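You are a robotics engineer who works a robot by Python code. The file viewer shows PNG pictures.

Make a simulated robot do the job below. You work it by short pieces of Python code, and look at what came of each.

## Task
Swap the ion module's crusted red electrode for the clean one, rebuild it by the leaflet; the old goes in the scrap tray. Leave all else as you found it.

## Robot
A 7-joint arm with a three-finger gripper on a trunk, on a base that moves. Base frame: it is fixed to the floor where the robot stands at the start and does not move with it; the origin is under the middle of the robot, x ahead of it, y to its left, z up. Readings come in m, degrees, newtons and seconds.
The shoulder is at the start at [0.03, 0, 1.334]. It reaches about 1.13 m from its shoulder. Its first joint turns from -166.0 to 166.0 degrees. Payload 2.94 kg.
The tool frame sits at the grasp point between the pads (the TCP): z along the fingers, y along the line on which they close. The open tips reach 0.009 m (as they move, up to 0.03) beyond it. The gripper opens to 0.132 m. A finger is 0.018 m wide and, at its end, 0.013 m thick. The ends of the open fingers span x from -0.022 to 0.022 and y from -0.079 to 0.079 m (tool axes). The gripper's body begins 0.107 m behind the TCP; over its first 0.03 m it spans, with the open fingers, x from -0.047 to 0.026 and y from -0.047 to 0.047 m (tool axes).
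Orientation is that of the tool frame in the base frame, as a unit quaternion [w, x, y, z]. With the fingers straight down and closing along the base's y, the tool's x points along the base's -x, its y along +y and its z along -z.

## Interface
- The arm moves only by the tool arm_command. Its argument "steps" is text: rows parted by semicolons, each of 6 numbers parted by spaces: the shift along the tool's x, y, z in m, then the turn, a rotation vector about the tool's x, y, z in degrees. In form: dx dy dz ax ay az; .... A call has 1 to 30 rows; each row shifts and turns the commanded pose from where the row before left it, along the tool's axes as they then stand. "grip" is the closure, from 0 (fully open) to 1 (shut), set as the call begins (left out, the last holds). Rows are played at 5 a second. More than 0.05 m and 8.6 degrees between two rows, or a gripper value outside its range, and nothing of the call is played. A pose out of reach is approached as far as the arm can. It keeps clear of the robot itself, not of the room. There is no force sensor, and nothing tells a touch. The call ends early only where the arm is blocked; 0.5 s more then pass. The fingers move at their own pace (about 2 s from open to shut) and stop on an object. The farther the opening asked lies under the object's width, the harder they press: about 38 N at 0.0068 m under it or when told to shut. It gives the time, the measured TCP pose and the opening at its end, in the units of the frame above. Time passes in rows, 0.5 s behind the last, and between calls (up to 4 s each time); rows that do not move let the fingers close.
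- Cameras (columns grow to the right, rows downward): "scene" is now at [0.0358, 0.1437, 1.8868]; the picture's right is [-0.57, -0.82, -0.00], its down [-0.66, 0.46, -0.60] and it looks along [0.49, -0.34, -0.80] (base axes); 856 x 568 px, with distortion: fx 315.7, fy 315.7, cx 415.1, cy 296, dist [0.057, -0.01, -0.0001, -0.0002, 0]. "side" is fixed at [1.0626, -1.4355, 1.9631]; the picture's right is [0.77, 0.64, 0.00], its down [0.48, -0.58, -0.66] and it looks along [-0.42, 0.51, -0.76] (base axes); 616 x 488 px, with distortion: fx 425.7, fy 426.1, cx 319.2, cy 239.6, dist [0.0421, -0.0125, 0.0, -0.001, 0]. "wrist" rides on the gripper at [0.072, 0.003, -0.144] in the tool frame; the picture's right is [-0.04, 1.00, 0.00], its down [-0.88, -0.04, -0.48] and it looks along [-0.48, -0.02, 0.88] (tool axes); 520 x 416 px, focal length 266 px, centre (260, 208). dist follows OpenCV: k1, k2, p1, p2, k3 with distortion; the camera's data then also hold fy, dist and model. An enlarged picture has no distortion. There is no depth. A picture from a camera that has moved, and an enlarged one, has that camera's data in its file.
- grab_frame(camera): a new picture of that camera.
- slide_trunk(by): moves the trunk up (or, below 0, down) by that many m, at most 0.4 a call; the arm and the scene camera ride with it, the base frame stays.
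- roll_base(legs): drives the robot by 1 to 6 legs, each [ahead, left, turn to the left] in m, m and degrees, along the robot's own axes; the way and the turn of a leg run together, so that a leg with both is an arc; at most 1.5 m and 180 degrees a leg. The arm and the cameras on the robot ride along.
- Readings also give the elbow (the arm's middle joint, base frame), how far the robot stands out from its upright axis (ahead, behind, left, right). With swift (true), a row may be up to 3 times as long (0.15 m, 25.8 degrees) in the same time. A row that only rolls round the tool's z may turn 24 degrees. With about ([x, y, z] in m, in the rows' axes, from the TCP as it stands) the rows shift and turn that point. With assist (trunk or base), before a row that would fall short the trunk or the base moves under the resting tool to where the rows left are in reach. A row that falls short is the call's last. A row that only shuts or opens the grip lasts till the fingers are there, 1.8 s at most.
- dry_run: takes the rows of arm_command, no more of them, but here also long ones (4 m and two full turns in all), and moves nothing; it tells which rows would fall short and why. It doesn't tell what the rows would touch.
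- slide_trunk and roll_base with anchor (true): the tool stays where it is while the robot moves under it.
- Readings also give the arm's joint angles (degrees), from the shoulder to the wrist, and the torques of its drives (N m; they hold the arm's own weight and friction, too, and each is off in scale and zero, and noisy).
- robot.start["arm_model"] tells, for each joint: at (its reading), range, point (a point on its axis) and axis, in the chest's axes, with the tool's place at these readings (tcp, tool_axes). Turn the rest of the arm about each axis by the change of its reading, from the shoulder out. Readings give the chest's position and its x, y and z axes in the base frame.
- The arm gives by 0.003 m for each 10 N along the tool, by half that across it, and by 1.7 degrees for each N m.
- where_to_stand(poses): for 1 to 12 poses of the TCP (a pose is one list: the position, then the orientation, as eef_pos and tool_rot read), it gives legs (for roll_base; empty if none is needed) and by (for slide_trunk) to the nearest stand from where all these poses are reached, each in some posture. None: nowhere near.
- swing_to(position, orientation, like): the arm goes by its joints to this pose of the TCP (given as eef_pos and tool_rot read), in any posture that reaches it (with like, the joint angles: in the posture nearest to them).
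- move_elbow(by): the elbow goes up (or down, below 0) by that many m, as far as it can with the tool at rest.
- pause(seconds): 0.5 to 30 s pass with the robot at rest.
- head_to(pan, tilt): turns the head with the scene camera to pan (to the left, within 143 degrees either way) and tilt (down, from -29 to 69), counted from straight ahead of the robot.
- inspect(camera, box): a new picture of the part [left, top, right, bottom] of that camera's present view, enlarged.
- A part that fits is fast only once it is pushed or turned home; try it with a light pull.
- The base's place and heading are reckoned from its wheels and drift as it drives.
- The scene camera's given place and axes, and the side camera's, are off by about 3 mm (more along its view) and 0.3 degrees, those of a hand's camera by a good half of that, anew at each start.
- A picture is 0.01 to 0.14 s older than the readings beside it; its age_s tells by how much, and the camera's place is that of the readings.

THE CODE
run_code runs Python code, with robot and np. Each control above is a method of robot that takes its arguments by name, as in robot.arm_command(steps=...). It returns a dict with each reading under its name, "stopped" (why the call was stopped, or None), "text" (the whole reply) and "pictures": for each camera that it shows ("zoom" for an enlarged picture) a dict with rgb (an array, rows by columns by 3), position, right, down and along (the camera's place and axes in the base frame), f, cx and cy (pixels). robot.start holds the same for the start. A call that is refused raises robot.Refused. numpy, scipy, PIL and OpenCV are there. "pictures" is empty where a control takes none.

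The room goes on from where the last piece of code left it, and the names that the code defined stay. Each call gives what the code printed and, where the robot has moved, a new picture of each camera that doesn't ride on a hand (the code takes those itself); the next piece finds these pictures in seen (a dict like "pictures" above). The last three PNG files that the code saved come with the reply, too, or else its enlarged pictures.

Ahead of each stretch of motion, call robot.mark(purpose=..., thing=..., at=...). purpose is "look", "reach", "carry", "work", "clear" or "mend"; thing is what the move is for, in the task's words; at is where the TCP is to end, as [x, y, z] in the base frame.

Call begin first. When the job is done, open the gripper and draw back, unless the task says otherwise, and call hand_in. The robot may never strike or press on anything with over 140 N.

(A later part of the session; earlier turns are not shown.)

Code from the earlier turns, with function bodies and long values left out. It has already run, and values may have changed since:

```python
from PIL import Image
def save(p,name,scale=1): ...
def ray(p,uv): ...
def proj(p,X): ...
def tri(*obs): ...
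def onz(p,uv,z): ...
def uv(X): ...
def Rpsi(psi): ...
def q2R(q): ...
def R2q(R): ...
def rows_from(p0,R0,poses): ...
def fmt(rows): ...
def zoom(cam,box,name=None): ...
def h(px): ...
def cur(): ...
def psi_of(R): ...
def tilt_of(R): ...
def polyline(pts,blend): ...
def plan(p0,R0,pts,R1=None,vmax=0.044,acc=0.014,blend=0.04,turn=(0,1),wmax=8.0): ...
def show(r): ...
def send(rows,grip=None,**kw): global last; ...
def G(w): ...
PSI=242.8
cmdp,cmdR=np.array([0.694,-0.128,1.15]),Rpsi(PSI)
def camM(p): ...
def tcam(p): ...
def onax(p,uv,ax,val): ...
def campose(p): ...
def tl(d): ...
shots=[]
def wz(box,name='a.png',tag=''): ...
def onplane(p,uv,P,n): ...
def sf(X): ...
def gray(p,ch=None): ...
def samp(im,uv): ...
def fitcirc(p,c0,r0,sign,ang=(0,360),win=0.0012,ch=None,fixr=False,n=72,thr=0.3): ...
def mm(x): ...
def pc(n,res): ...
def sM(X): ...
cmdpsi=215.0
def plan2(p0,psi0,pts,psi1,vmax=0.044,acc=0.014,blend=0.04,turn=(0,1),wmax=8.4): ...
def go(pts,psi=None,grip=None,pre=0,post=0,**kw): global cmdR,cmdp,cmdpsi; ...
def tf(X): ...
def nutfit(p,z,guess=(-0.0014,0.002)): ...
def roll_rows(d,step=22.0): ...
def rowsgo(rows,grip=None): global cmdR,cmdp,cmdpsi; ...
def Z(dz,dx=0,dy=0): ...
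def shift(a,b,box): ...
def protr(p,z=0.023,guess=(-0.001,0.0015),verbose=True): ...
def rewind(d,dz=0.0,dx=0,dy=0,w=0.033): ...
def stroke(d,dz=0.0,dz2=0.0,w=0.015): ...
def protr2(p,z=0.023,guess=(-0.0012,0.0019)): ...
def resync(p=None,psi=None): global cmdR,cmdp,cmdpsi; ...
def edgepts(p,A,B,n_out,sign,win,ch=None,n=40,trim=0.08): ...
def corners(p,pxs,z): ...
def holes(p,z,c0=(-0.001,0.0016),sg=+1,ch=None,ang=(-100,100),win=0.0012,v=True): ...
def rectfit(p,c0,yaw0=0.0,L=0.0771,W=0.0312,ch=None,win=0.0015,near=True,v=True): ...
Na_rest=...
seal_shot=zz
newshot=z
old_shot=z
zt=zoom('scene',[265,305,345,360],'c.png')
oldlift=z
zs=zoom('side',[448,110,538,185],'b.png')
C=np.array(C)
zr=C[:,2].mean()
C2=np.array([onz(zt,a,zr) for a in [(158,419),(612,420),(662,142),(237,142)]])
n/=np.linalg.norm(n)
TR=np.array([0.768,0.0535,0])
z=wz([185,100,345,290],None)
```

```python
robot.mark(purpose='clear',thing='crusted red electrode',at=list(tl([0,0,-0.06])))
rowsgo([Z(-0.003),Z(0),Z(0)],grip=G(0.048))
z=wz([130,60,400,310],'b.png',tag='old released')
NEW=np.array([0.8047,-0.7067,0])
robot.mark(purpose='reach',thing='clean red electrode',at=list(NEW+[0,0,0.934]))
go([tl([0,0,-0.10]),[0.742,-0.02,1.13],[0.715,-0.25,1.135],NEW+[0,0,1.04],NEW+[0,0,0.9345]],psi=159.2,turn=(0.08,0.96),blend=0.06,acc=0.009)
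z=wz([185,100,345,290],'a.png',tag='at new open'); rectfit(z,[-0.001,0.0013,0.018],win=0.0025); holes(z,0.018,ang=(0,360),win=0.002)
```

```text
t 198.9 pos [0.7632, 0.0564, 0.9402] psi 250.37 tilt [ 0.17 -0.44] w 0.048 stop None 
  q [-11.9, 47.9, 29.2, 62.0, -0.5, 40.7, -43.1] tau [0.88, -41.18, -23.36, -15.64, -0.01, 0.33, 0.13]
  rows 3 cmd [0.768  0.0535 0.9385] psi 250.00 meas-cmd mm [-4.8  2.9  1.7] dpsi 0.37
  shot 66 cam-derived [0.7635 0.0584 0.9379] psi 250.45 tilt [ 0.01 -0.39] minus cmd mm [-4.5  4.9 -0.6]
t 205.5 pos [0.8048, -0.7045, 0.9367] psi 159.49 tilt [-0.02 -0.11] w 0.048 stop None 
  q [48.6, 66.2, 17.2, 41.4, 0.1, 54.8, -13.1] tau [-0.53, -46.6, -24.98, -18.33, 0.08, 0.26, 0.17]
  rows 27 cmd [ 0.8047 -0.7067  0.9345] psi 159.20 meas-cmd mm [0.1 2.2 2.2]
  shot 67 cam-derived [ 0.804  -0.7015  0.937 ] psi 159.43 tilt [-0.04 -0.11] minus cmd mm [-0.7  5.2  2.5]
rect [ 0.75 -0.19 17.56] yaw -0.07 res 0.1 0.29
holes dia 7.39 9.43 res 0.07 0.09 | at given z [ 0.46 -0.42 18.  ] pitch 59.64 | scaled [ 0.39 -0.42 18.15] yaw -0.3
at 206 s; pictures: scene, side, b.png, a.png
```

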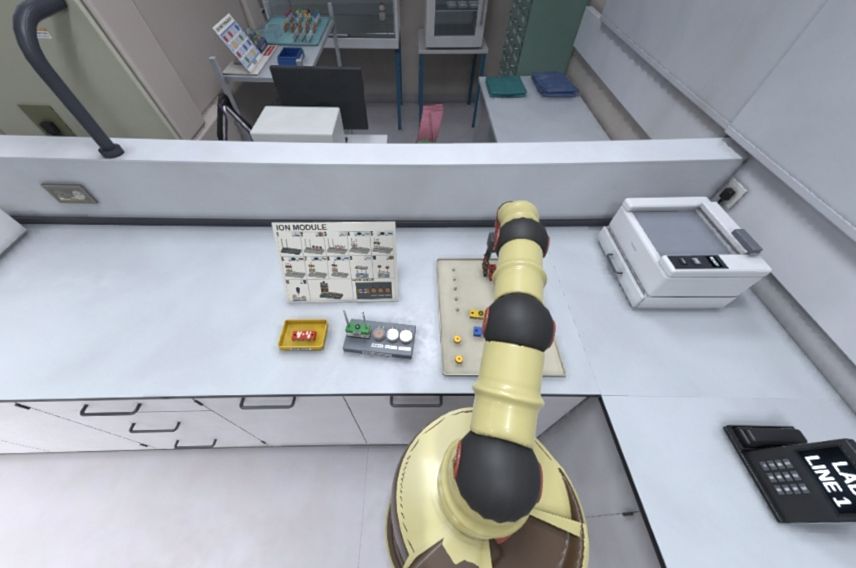

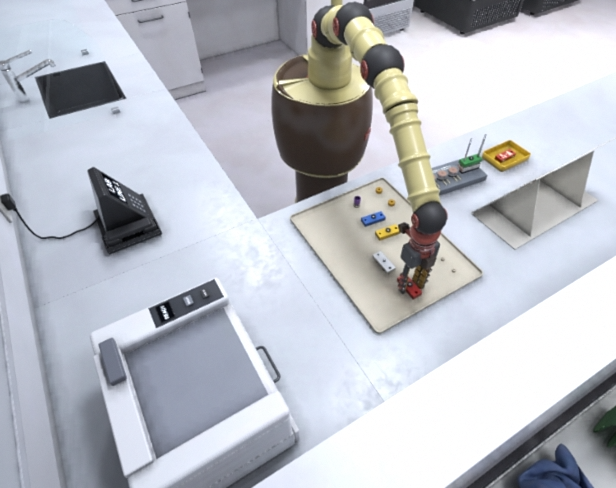

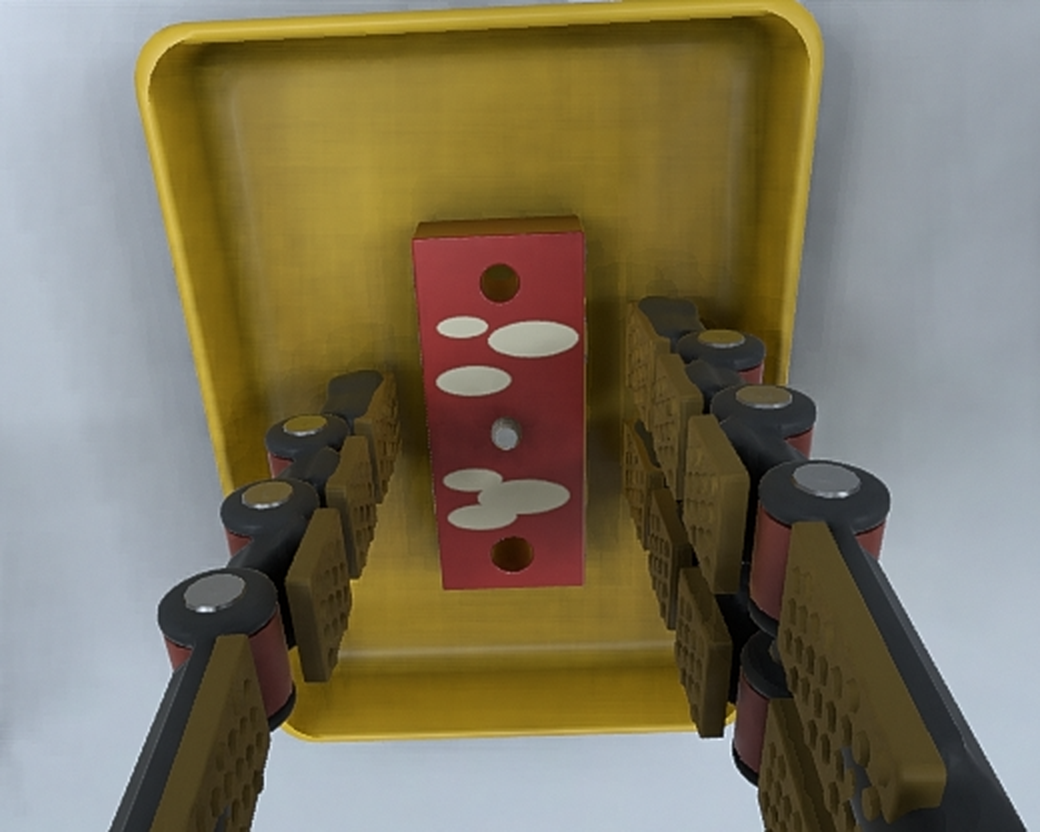

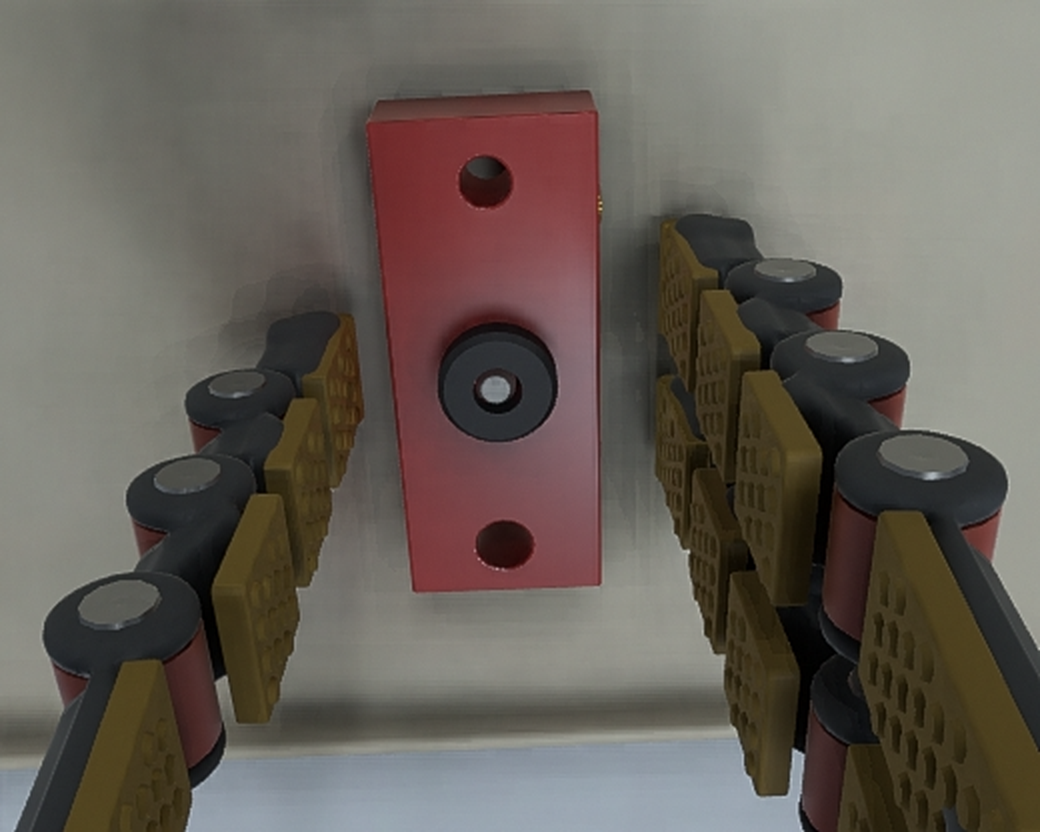

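```python
rowsgo([Z(0.0007,0.0016,-0.0016),Z(0),Z(0),Z(0)],grip=1.0)
z=wz([185,100,345,290],'a.png',tag='new closed'); holes(z,0.017,ang=(0,360)); rectfit(z,[-0.001,0.0013,0.017]); new_shot=z
T=tcam(seal_shot)
for zz_ in (0.044,0.046,0.048):
    a=fitcirc(T,onz(T,h((482,124)),zz_),0.002,-1,win=0.0005); b=fitcirc(T,onz(T,h((510,738)),zz_),0.002,-1,win=0.0005)
    print(mm(a[0]),mm(a[1]),mm(b[0]),mm(b[1]),mm(np.linalg.norm(a[0]-b[0])))
print('nipple',mm(onz(T,h((496,241)),0.1155)))
P,R=campose(seal_shot); print('vertical in tool',np.degrees(R.T@[0,0,-1])[:2])
for i in (46,51,61):
    tag,p,cp,cR,rd=shots[i]; P,R=campose(p); print(tag,cp,np.degrees(R.T@[0,0,-1])[:2],np.degrees(q2R(rd['tool_rot']).T@[0,0,-1])[:2])
T=tcam(shots[46][1]); print('Na open tips',mm(onz(T,h((503.5,340)),1.0345-1.0705)),mm(onz(T,h((526,792)),1.0345-1.0705)))
T=tcam(shots[51][1]); print('seal open tips',mm(onz(T,h((490,350)),1.0305-1.0705)),mm(onz(T,h((515,804)),1.0305-1.0705)))
```

```text
t 206.8 pos [0.8026, -0.7061, 0.9366] psi 159.49 tilt [-0.13 -0.09] w 0.0318 stop None 
  q [48.8, 66.1, 17.3, 41.5, 0.1, 54.7, -13.2] tau [-1.37, -46.06, -24.74, -18.03, 0.05, 0.32, 0.21]
  rows 4 cmd [ 0.8026 -0.7076  0.9338] psi 159.20 meas-cmd mm [-0.   1.5  2.8] dpsi 0.29
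  shot 68 cam-derived [ 0.8023 -0.7052  0.9356] psi 159.56 tilt [-0.12 -0.04] minus cmd mm [-0.3  2.5  1.8]
holes dia 7.55 9.35 res 0.06 0.08 | at given z [-1.61  1.31 17.  ] pitch 60.03 | scaled [-1.2   1.32 16.12] yaw 0.08
rect [-1.22  1.55 16.18] yaw 0.26 res 0.1 0.23
[28.17  1.45 44.  ] 1.96 [-31.48   1.64  44.  ] 2.03 59.65
[27.71  1.43 46.  ] 1.98 [-32.58   1.62  46.  ] 2.05 60.29
[27.24  1.42 48.  ] 2.0 [-33.68   1.61  48.  ] 2.07 60.92
nipple [ -2.36   1.9  115.5 ]
vertical in tool [-0.396  -0.0017]
at Na open [ 0.6966 -0.128   1.0345] [-0.3077  0.0939] [-0.2174  0.1354]
at seal open [ 0.6962 -0.128   1.0305] [-0.2666  0.0326] [-0.315   0.0755]
at old open [ 0.6966 -0.128   1.013 ] [-0.2057 -0.1254] [-0.1955 -0.1196]
Na open tips [ 28.41   1.65 -36.  ] [-31.73   1.95 -36.  ]
seal open tips [ 29.05   0.36 -40.  ] [-29.76   0.61 -40.  ]
at 207 s; pictures: scene, side, a.png
```

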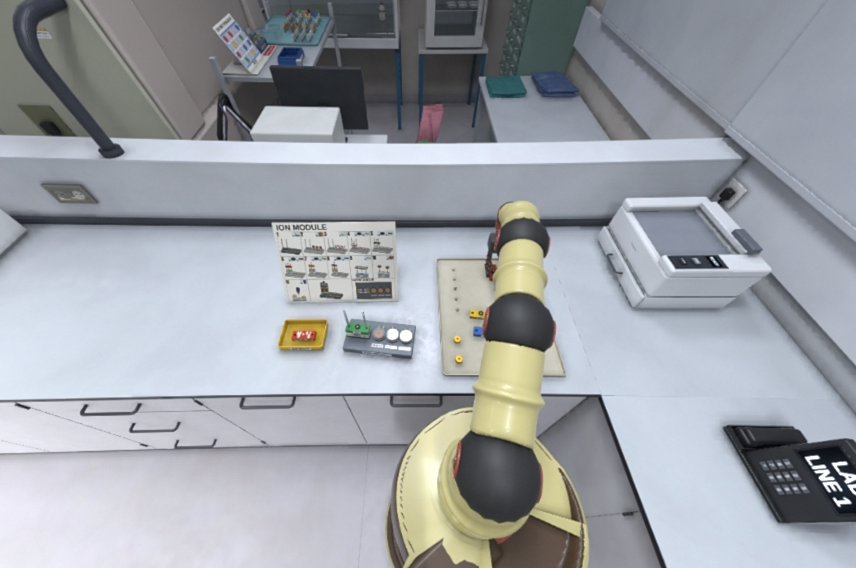

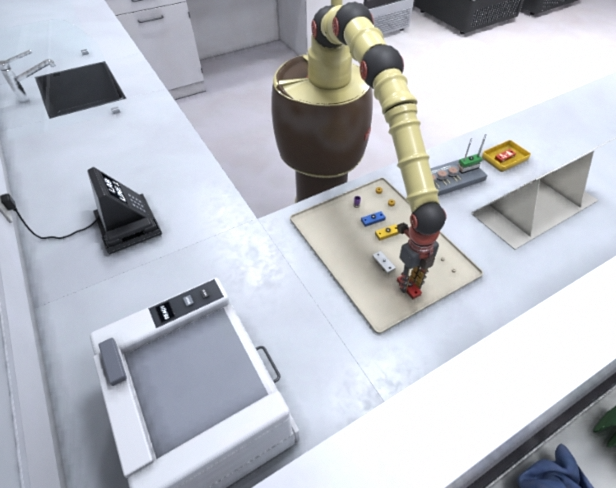

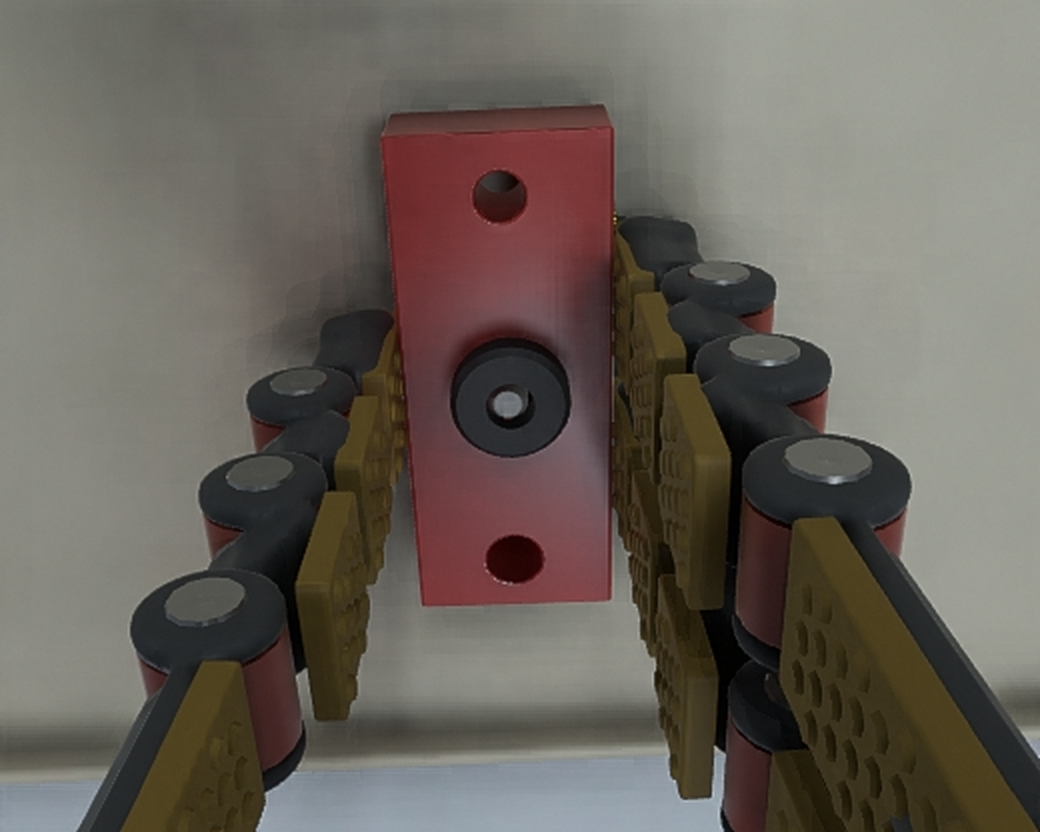

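```python
SC=np.array([0.6967,-0.1282,0])
robot.mark(purpose='carry',thing='clean red electrode',at=list(SC+[0,0,1.013]))
go([tl([0,0,-0.06]),[0.70,-0.24,1.125],SC+[0,0,1.128],SC+[0,0,1.108]],psi=242.9,turn=(0.03,0.97),blend=0.05,acc=0.007)
z=wz([185,60,345,290],'a.png',tag='new above rods'); holes(z,0.0165,ang=(0,360)); rectfit(z,[-0.001,0.0013,0.0165])
zz=wz([220,90,300,165],'b.png')
zs=zoom('side',[455,112,500,152],'c.png')
```

```text
t 212.1 pos [0.6929, -0.1271, 1.1081] psi 242.93 tilt [ 0.02 -0.26] w 0.0318 stop None 
  q [1.5, 16.4, 34.0, 88.3, -0.2, 41.1, -49.3] tau [0.19, -31.27, -21.25, -15.29, 0.08, 0.19, 0.2]
  rows 21 cmd [ 0.6967 -0.1282  1.108 ] psi 242.90 meas-cmd mm [-3.8  1.1  0.1]
  shot 69 cam-derived [ 0.6917 -0.125   1.108 ] psi 243.02 tilt [-0.01 -0.28] minus cmd mm [-5.   3.2 -0. ]
holes dia 7.58 9.01 res 0.08 0.11 | at given z [-1.26  1.23 16.5 ] pitch 59.98 | scaled [-0.92  1.23 15.76] yaw 0.19
rect [-1.04  1.15 15.91] yaw 0.07 res 0.16 0.39
  shot 70 cam-derived [ 0.6917 -0.125   1.108 ] psi 243.02 tilt [-0.01 -0.28] minus cmd mm [-5.   3.2 -0. ]
at 212 s; pictures: scene, side, a.png, b.png, c.png
```

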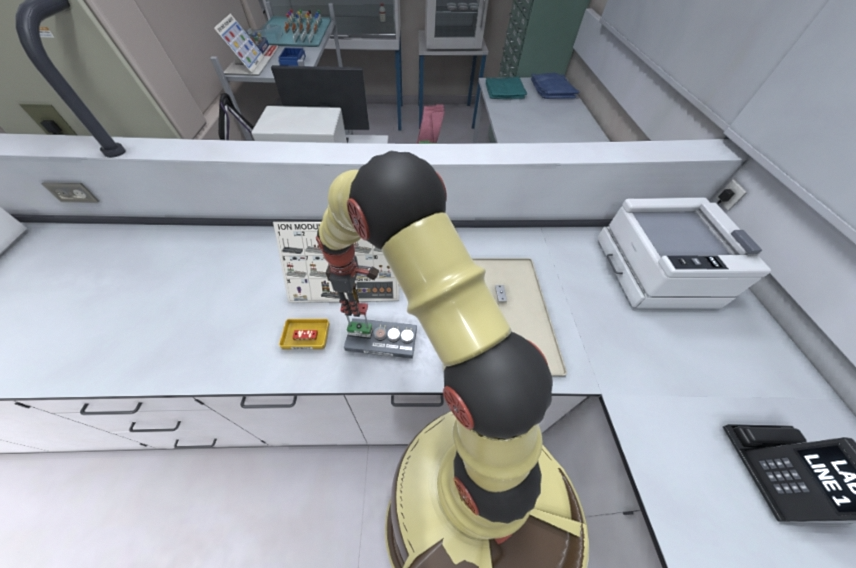

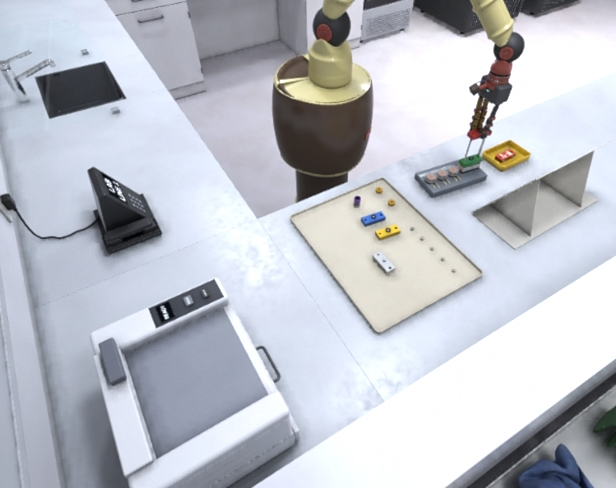

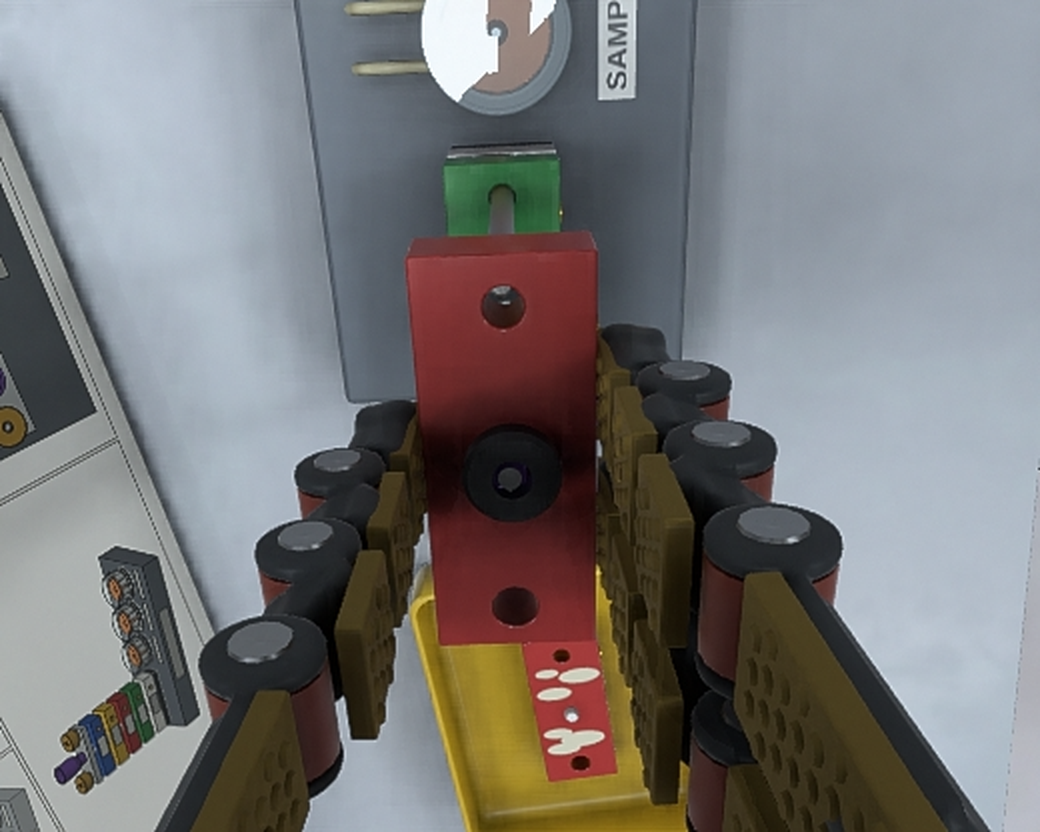

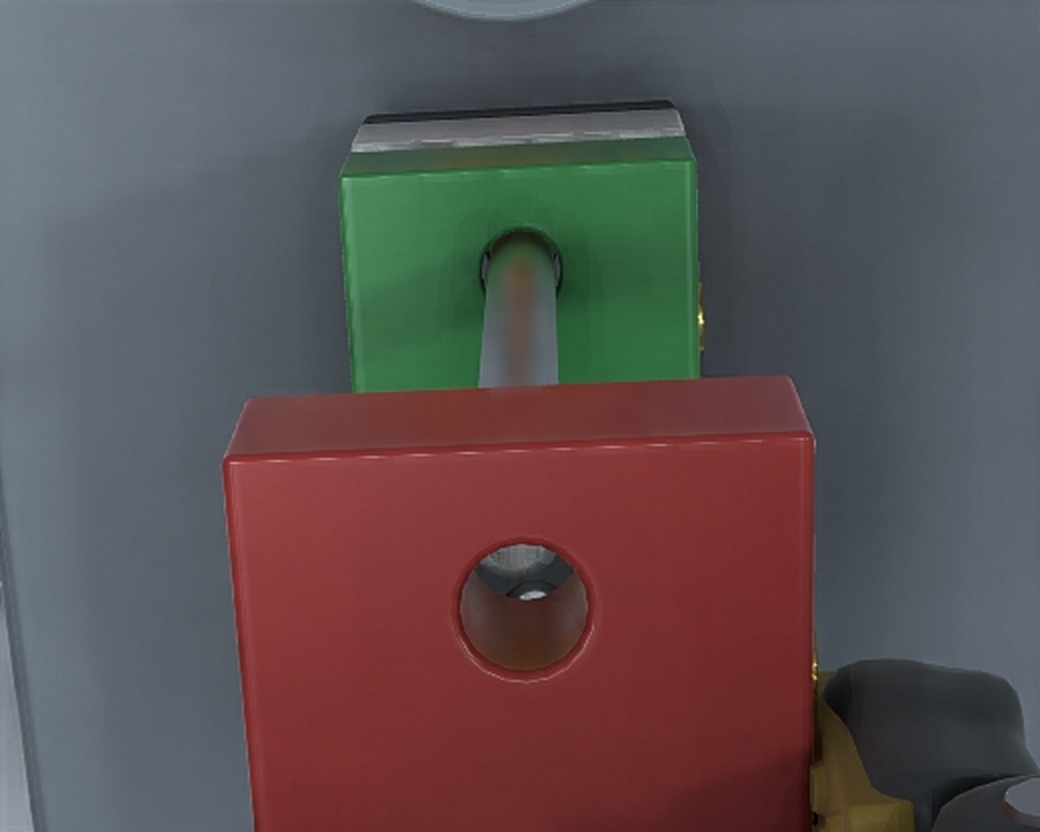

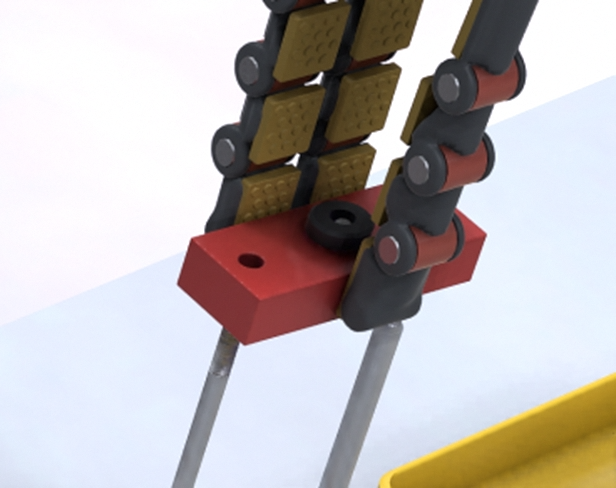

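```python
zh=wz([248,130,278,154],'a.png')
T=tcam(zz)
print('rod far edge',mm(onz(T,h((518,578)),0.038)))
pc('held hole',fitcirc(T,onz(T,h((526,607)),0.0163),0.0038,0,win=0.0006))
pc('green hole',fitcirc(T,onz(T,h((522,269)),0.1335),0.0038,+1,ang=(-100,100),win=0.0008,ch=(0,1,0)))
a,b=onz(T,h((341,177)),0.1335),onz(T,h((696,159)),0.1335); print('green edge',mm(a),mm(b),mm(np.linalg.norm(a-b)),np.degrees(np.arctan2(-(b-a)[0],(b-a)[1])))
a,b=onz(T,h((223,461)),0.0163),onz(T,h((815,437)),0.0163); print('red edge',mm(a),mm(b),mm(np.linalg.norm(a-b)),np.degrees(np.arctan2(-(b-a)[0],(b-a)[1])))
P,R=campose(zz); print('vertical in tool',np.degrees(R.T@[0,0,-1])[:2])
```

```text
shot 71 cam-derived [ 0.6917 -0.125   1.108 ] psi 243.02 tilt [-0.01 -0.28] minus cmd mm [-5.   3.2 -0. ]
rod far edge [24.69  0.85 38.  ]
held hole c [28.39  1.39 16.3 ] dia 7.4 res 0.04
green hole c [ 27.3    1.22 133.5 ] dia 7.79 res 0.05
green edge [ 36.15 -14.39 133.5 ] [ 36.28  17.06 133.5 ] 31.45 -0.23426140802387002
red edge [ 37.29 -14.39  16.3 ] [37.17 17.25 16.3 ] 31.64 0.21575676852359427
vertical in tool [-0.2578  0.1247]
at 212 s; pictures: a.png
```

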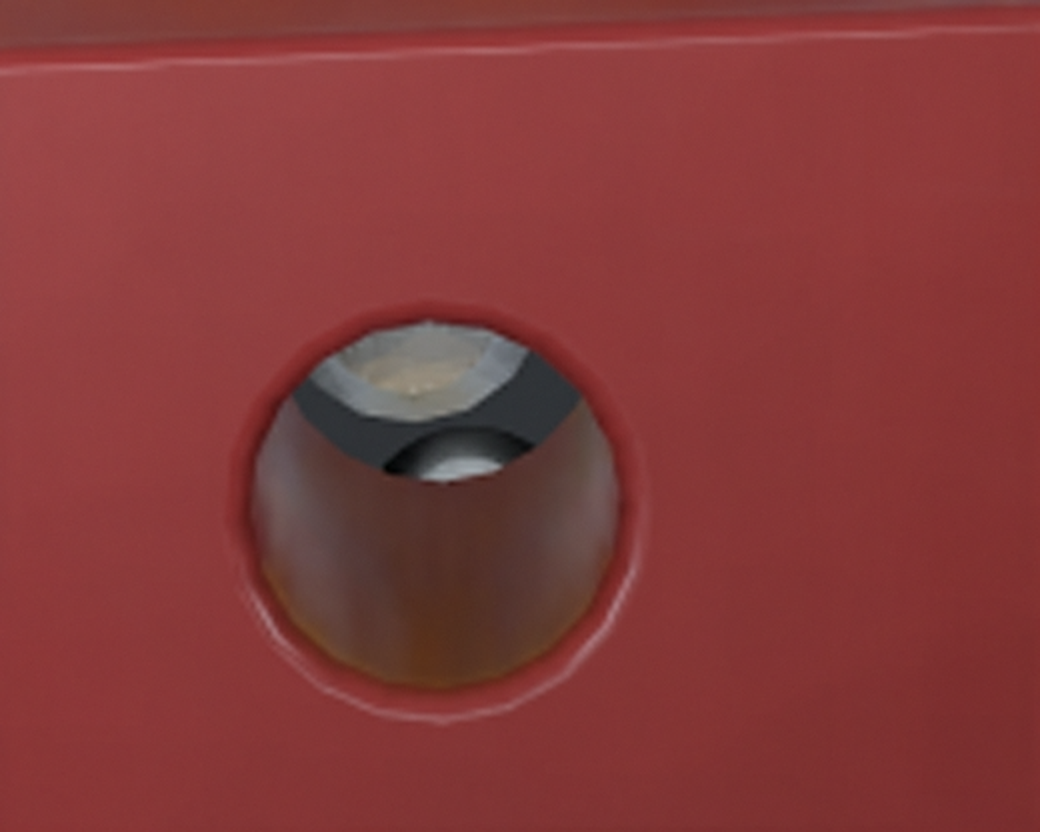

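```python
rows=[np.array([-0.0008,-0.0003,0.002,0,0,-0.35]),Z(0.002),Z(0.003),Z(0.004),Z(0.005),Z(0.005),Z(0.005),Z(0.004),Z(0.003)]
rowsgo(rows)
z=wz([185,60,345,290],'a.png',tag='new threaded'); rectfit(z,[-0.001,0.0013,0.0165])
zs=zoom('side',[450,118,500,168],'c.png')
```

```text
t 214.2 pos [0.6942, -0.1262, 1.0763] psi 243.50 tilt [ 0.02 -0.26] w 0.0318 stop None 
  q [1.5, 18.9, 35.3, 87.4, -0.3, 38.1, -49.7] tau [0.33, -31.62, -21.43, -14.0, 0.08, 0.09, 0.14]
  rows 9 cmd [ 0.6973 -0.1276  1.075 ] psi 243.25 meas-cmd mm [-3.1  1.4  1.3] dpsi 0.25
  shot 72 cam-derived [ 0.6931 -0.1253  1.0751] psi 243.54 tilt [-0.02 -0.38] minus cmd mm [-4.2  2.3  0.1]
rect [-1.1   1.21 16.08] yaw -0.22 res 0.1 0.3
at 214 s; pictures: scene, side, a.png, c.png
```

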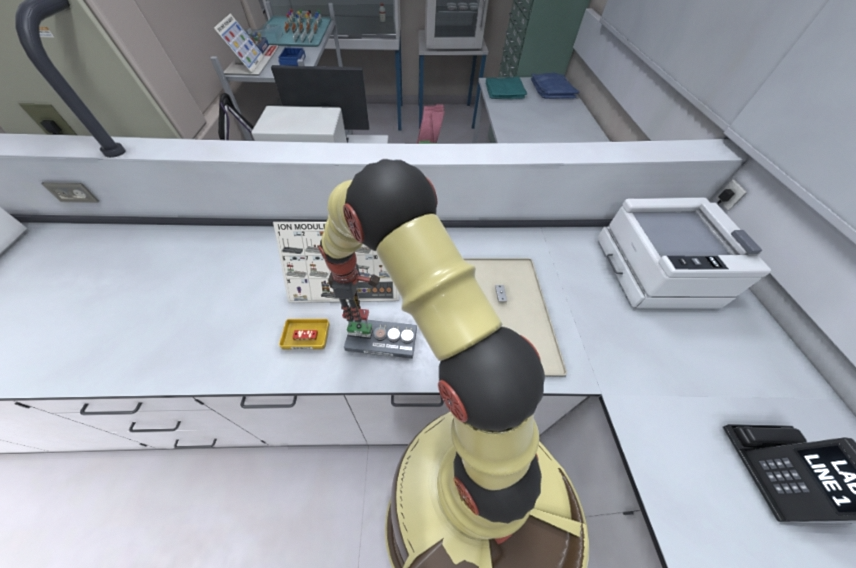

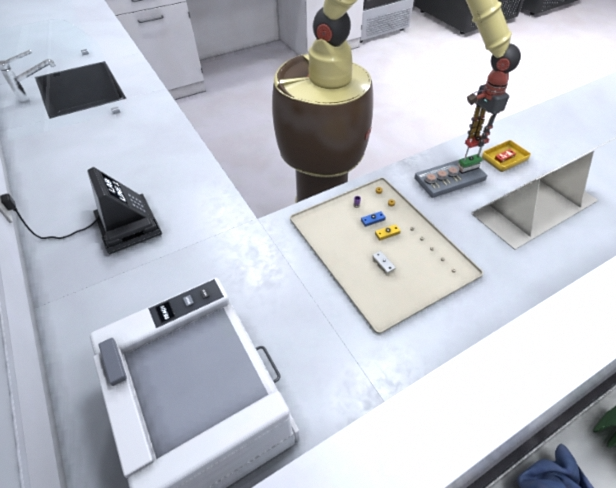

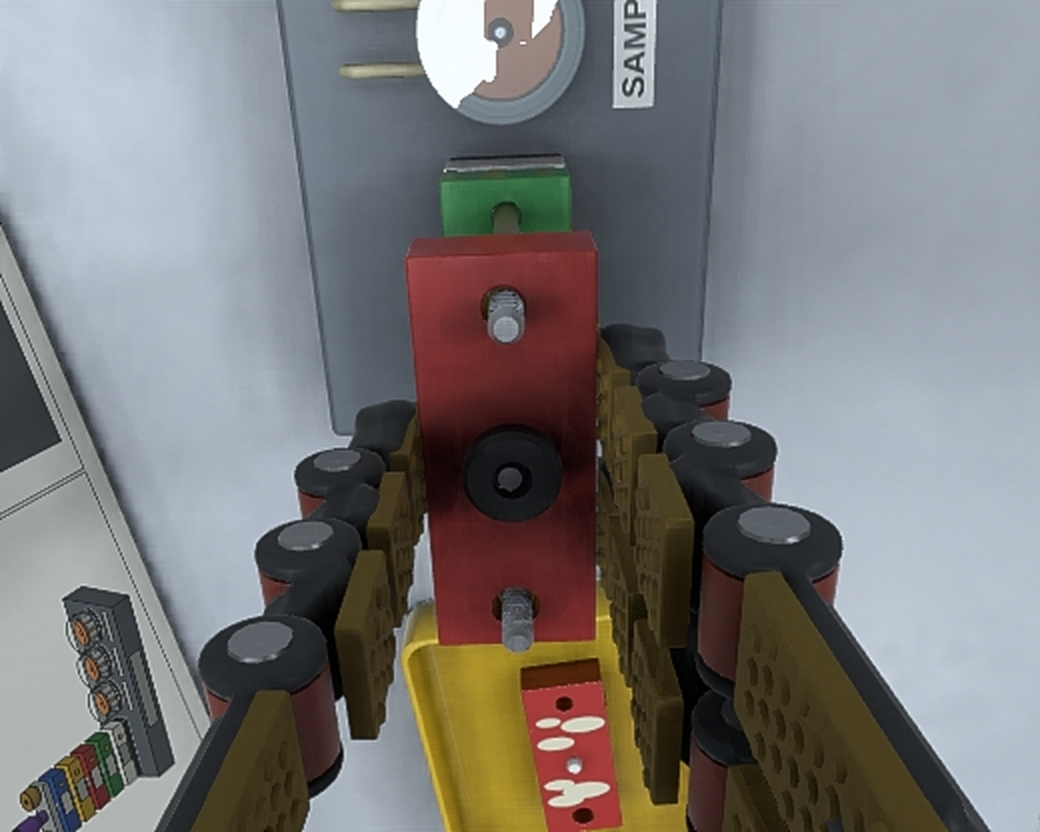

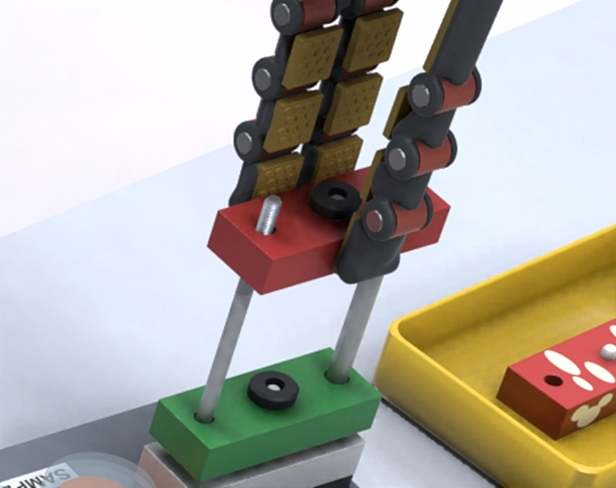

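```python
go([tl([0,0.0003,cmdp[2]-1.011])],acc=0.003,vmax=0.013)
z=wz([185,100,345,290],'a.png',tag='new seated'); rectfit(z,[-0.001,0.0013,0.0165]); holes(z,0.0165)
zs=zoom('side',[450,128,500,178],'c.png')
def greenedge(p,pxs,z=0.0385):
    T=tcam(p); a,b=[onz(T,h(q),z) for q in pxs]; return mm(a),mm(b),mm(np.linalg.norm(a-b))
im=np.concatenate([old_shot['rgb'][:130,130:390],z['rgb'][:130,130:390]],1); Image.fromarray(im).resize((1560,390),Image.LANCZOS).save('b.png')
```

```text
t 216.3 pos [0.6941, -0.1252, 1.0131] psi 243.50 tilt [ 0.08 -0.35] w 0.0318 stop None 
  q [1.3, 24.2, 37.7, 85.2, -0.4, 32.5, -49.5] tau [-1.91, -32.49, -19.52, -12.5, 0.2, 0.13, 0.18]
  rows 9 cmd [ 0.6971 -0.1275  1.011 ] psi 243.25 meas-cmd mm [-3.   2.3  2.1]
  shot 73 cam-derived [ 0.6926 -0.1241  1.0124] psi 243.47 tilt [ 0.03 -0.33] minus cmd mm [-4.4  3.4  1.4]
rect [-1.17  1.59 16.18] yaw 0.00 res 0.09 0.3
holes dia 7.99 9.46 res 0.06 0.08 | at given z [-1.53  1.29 16.5 ] pitch 59.71 | scaled [-1.51  1.29 16.47] yaw 0.2
at 216 s; pictures: scene, side, a.png, c.png, b.png
```

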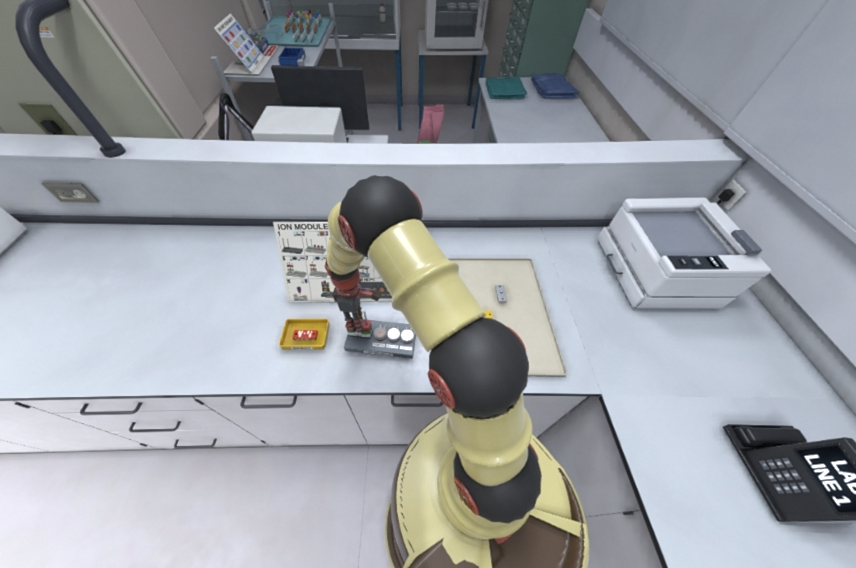

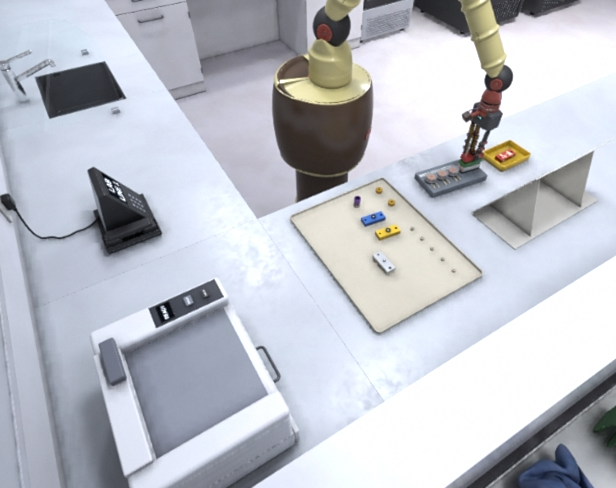

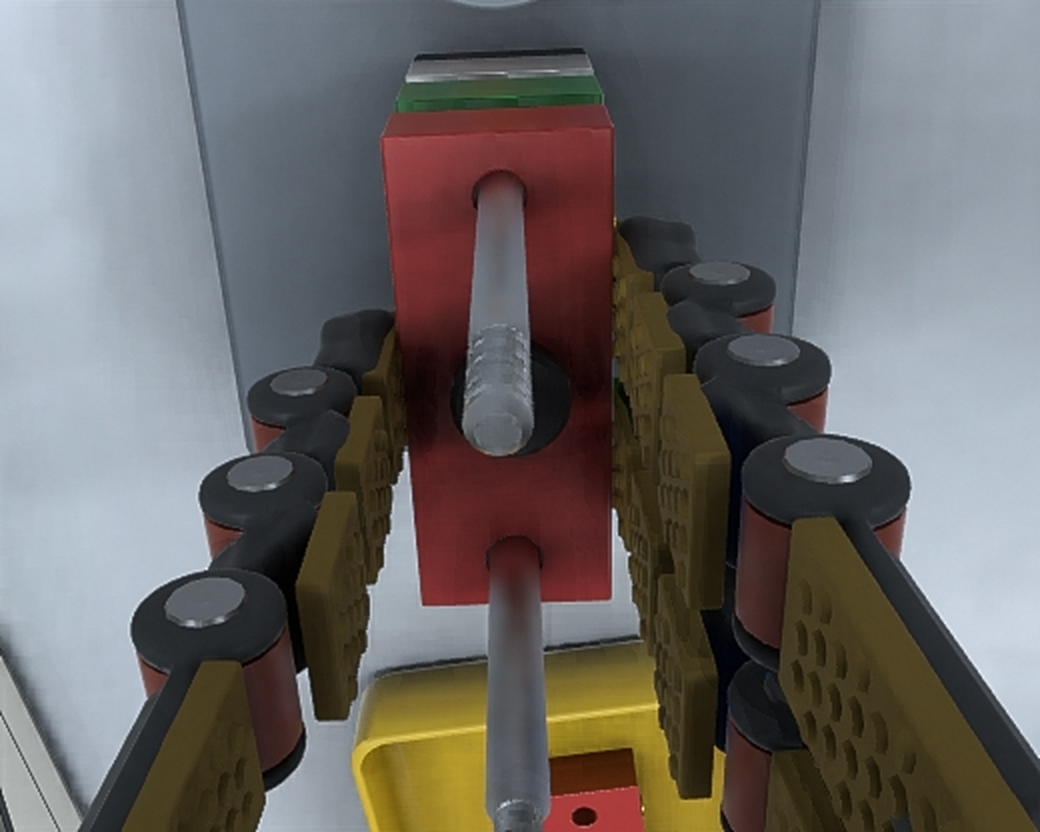

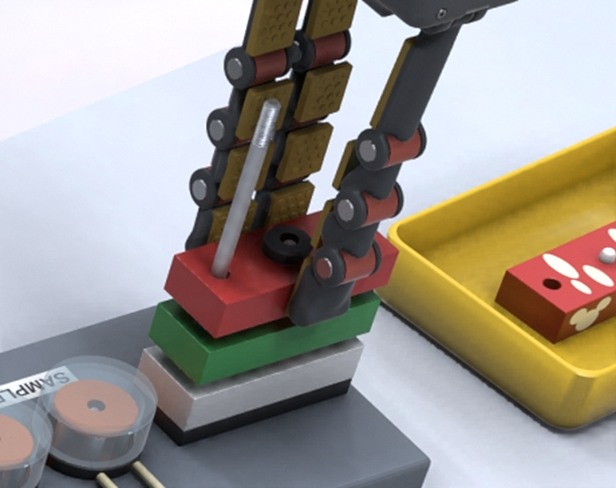

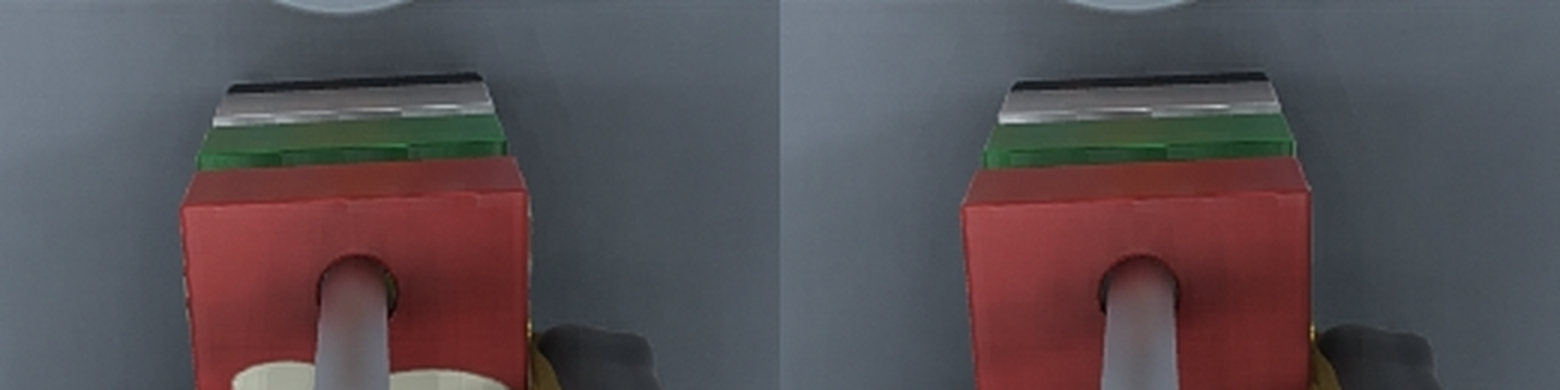

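```python
robot.mark(purpose='clear',thing='clean red electrode',at=[cmdp[0],cmdp[1],1.12])
new_seat=(cmdp.copy(),cmdpsi)
send([Z(0)],grip=G(0.046))
z=wz([185,100,345,290],'b.png',tag='new released'); rectfit(z,[-0.001,0.0013,0.0155])
P=Na_rest[0]+Rpsi(PSI)@[0.0006,-0.0003,-0.001]
robot.mark(purpose='reach',thing='yellow Na electrode',at=list(P))
go([[cmdp[0],cmdp[1],1.135],[0.685,-0.22,1.13],P+[0,0,0.09],P],psi=242.6,turn=(0.15,0.95),blend=0.04,acc=0.009)
z=wz([185,100,345,290],'a.png',tag='at Na rest'); rectfit(z,[-0.001,0.0013,0.0165],win=0.002); holes(z,0.0165,ang=(0,360),win=0.002)
zc=zoom('scene',[335,300,385,345],'c.png')
```

```text
t 217.1 pos [0.6934, -0.1249, 1.013] psi 243.50 tilt [-0.01 -0.41] w 0.046 stop None 
  q [1.3, 24.3, 37.8, 85.2, -0.5, 32.5, -49.4] tau [-0.8, -33.06, -20.47, -12.82, 0.19, 0.22, 0.22]
  shot 74 cam-derived [ 0.6932 -0.1247  1.0123] psi 243.49 tilt [-0.04 -0.43] minus cmd mm [-3.8  2.8  1.3]
rect [-0.8   1.91 15.28] yaw 0.12 res 0.09 0.39
t 221.9 pos [0.6362, -0.5658, 0.9376] psi 242.52 tilt [-0.2  -0.12] w 0.046 stop None 
  q [46.4, 33.2, 39.2, 79.5, -0.2, 27.8, -93.7] tau [0.51, -35.34, -20.44, -10.65, 0.11, 0.16, 0.31]
  rows 19 cmd [ 0.6366 -0.5664  0.935 ] psi 242.60 meas-cmd mm [-0.4  0.6  2.6]
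  shot 75 cam-derived [ 0.6349 -0.5641  0.9365] psi 242.61 tilt [-0.09 -0.26] minus cmd mm [-1.7  2.3  1.5]
rect [-0.7   3.1  16.23] yaw -0.43 res 0.18 0.29
holes dia 7.22 9.13 res 0.07 0.05 | at given z [-0.92  3.04 16.5 ] pitch 59.57 | scaled [-1.08  3.04 16.85] yaw -0.44
at 222 s; pictures: scene, side, b.png, a.png, c.png
```

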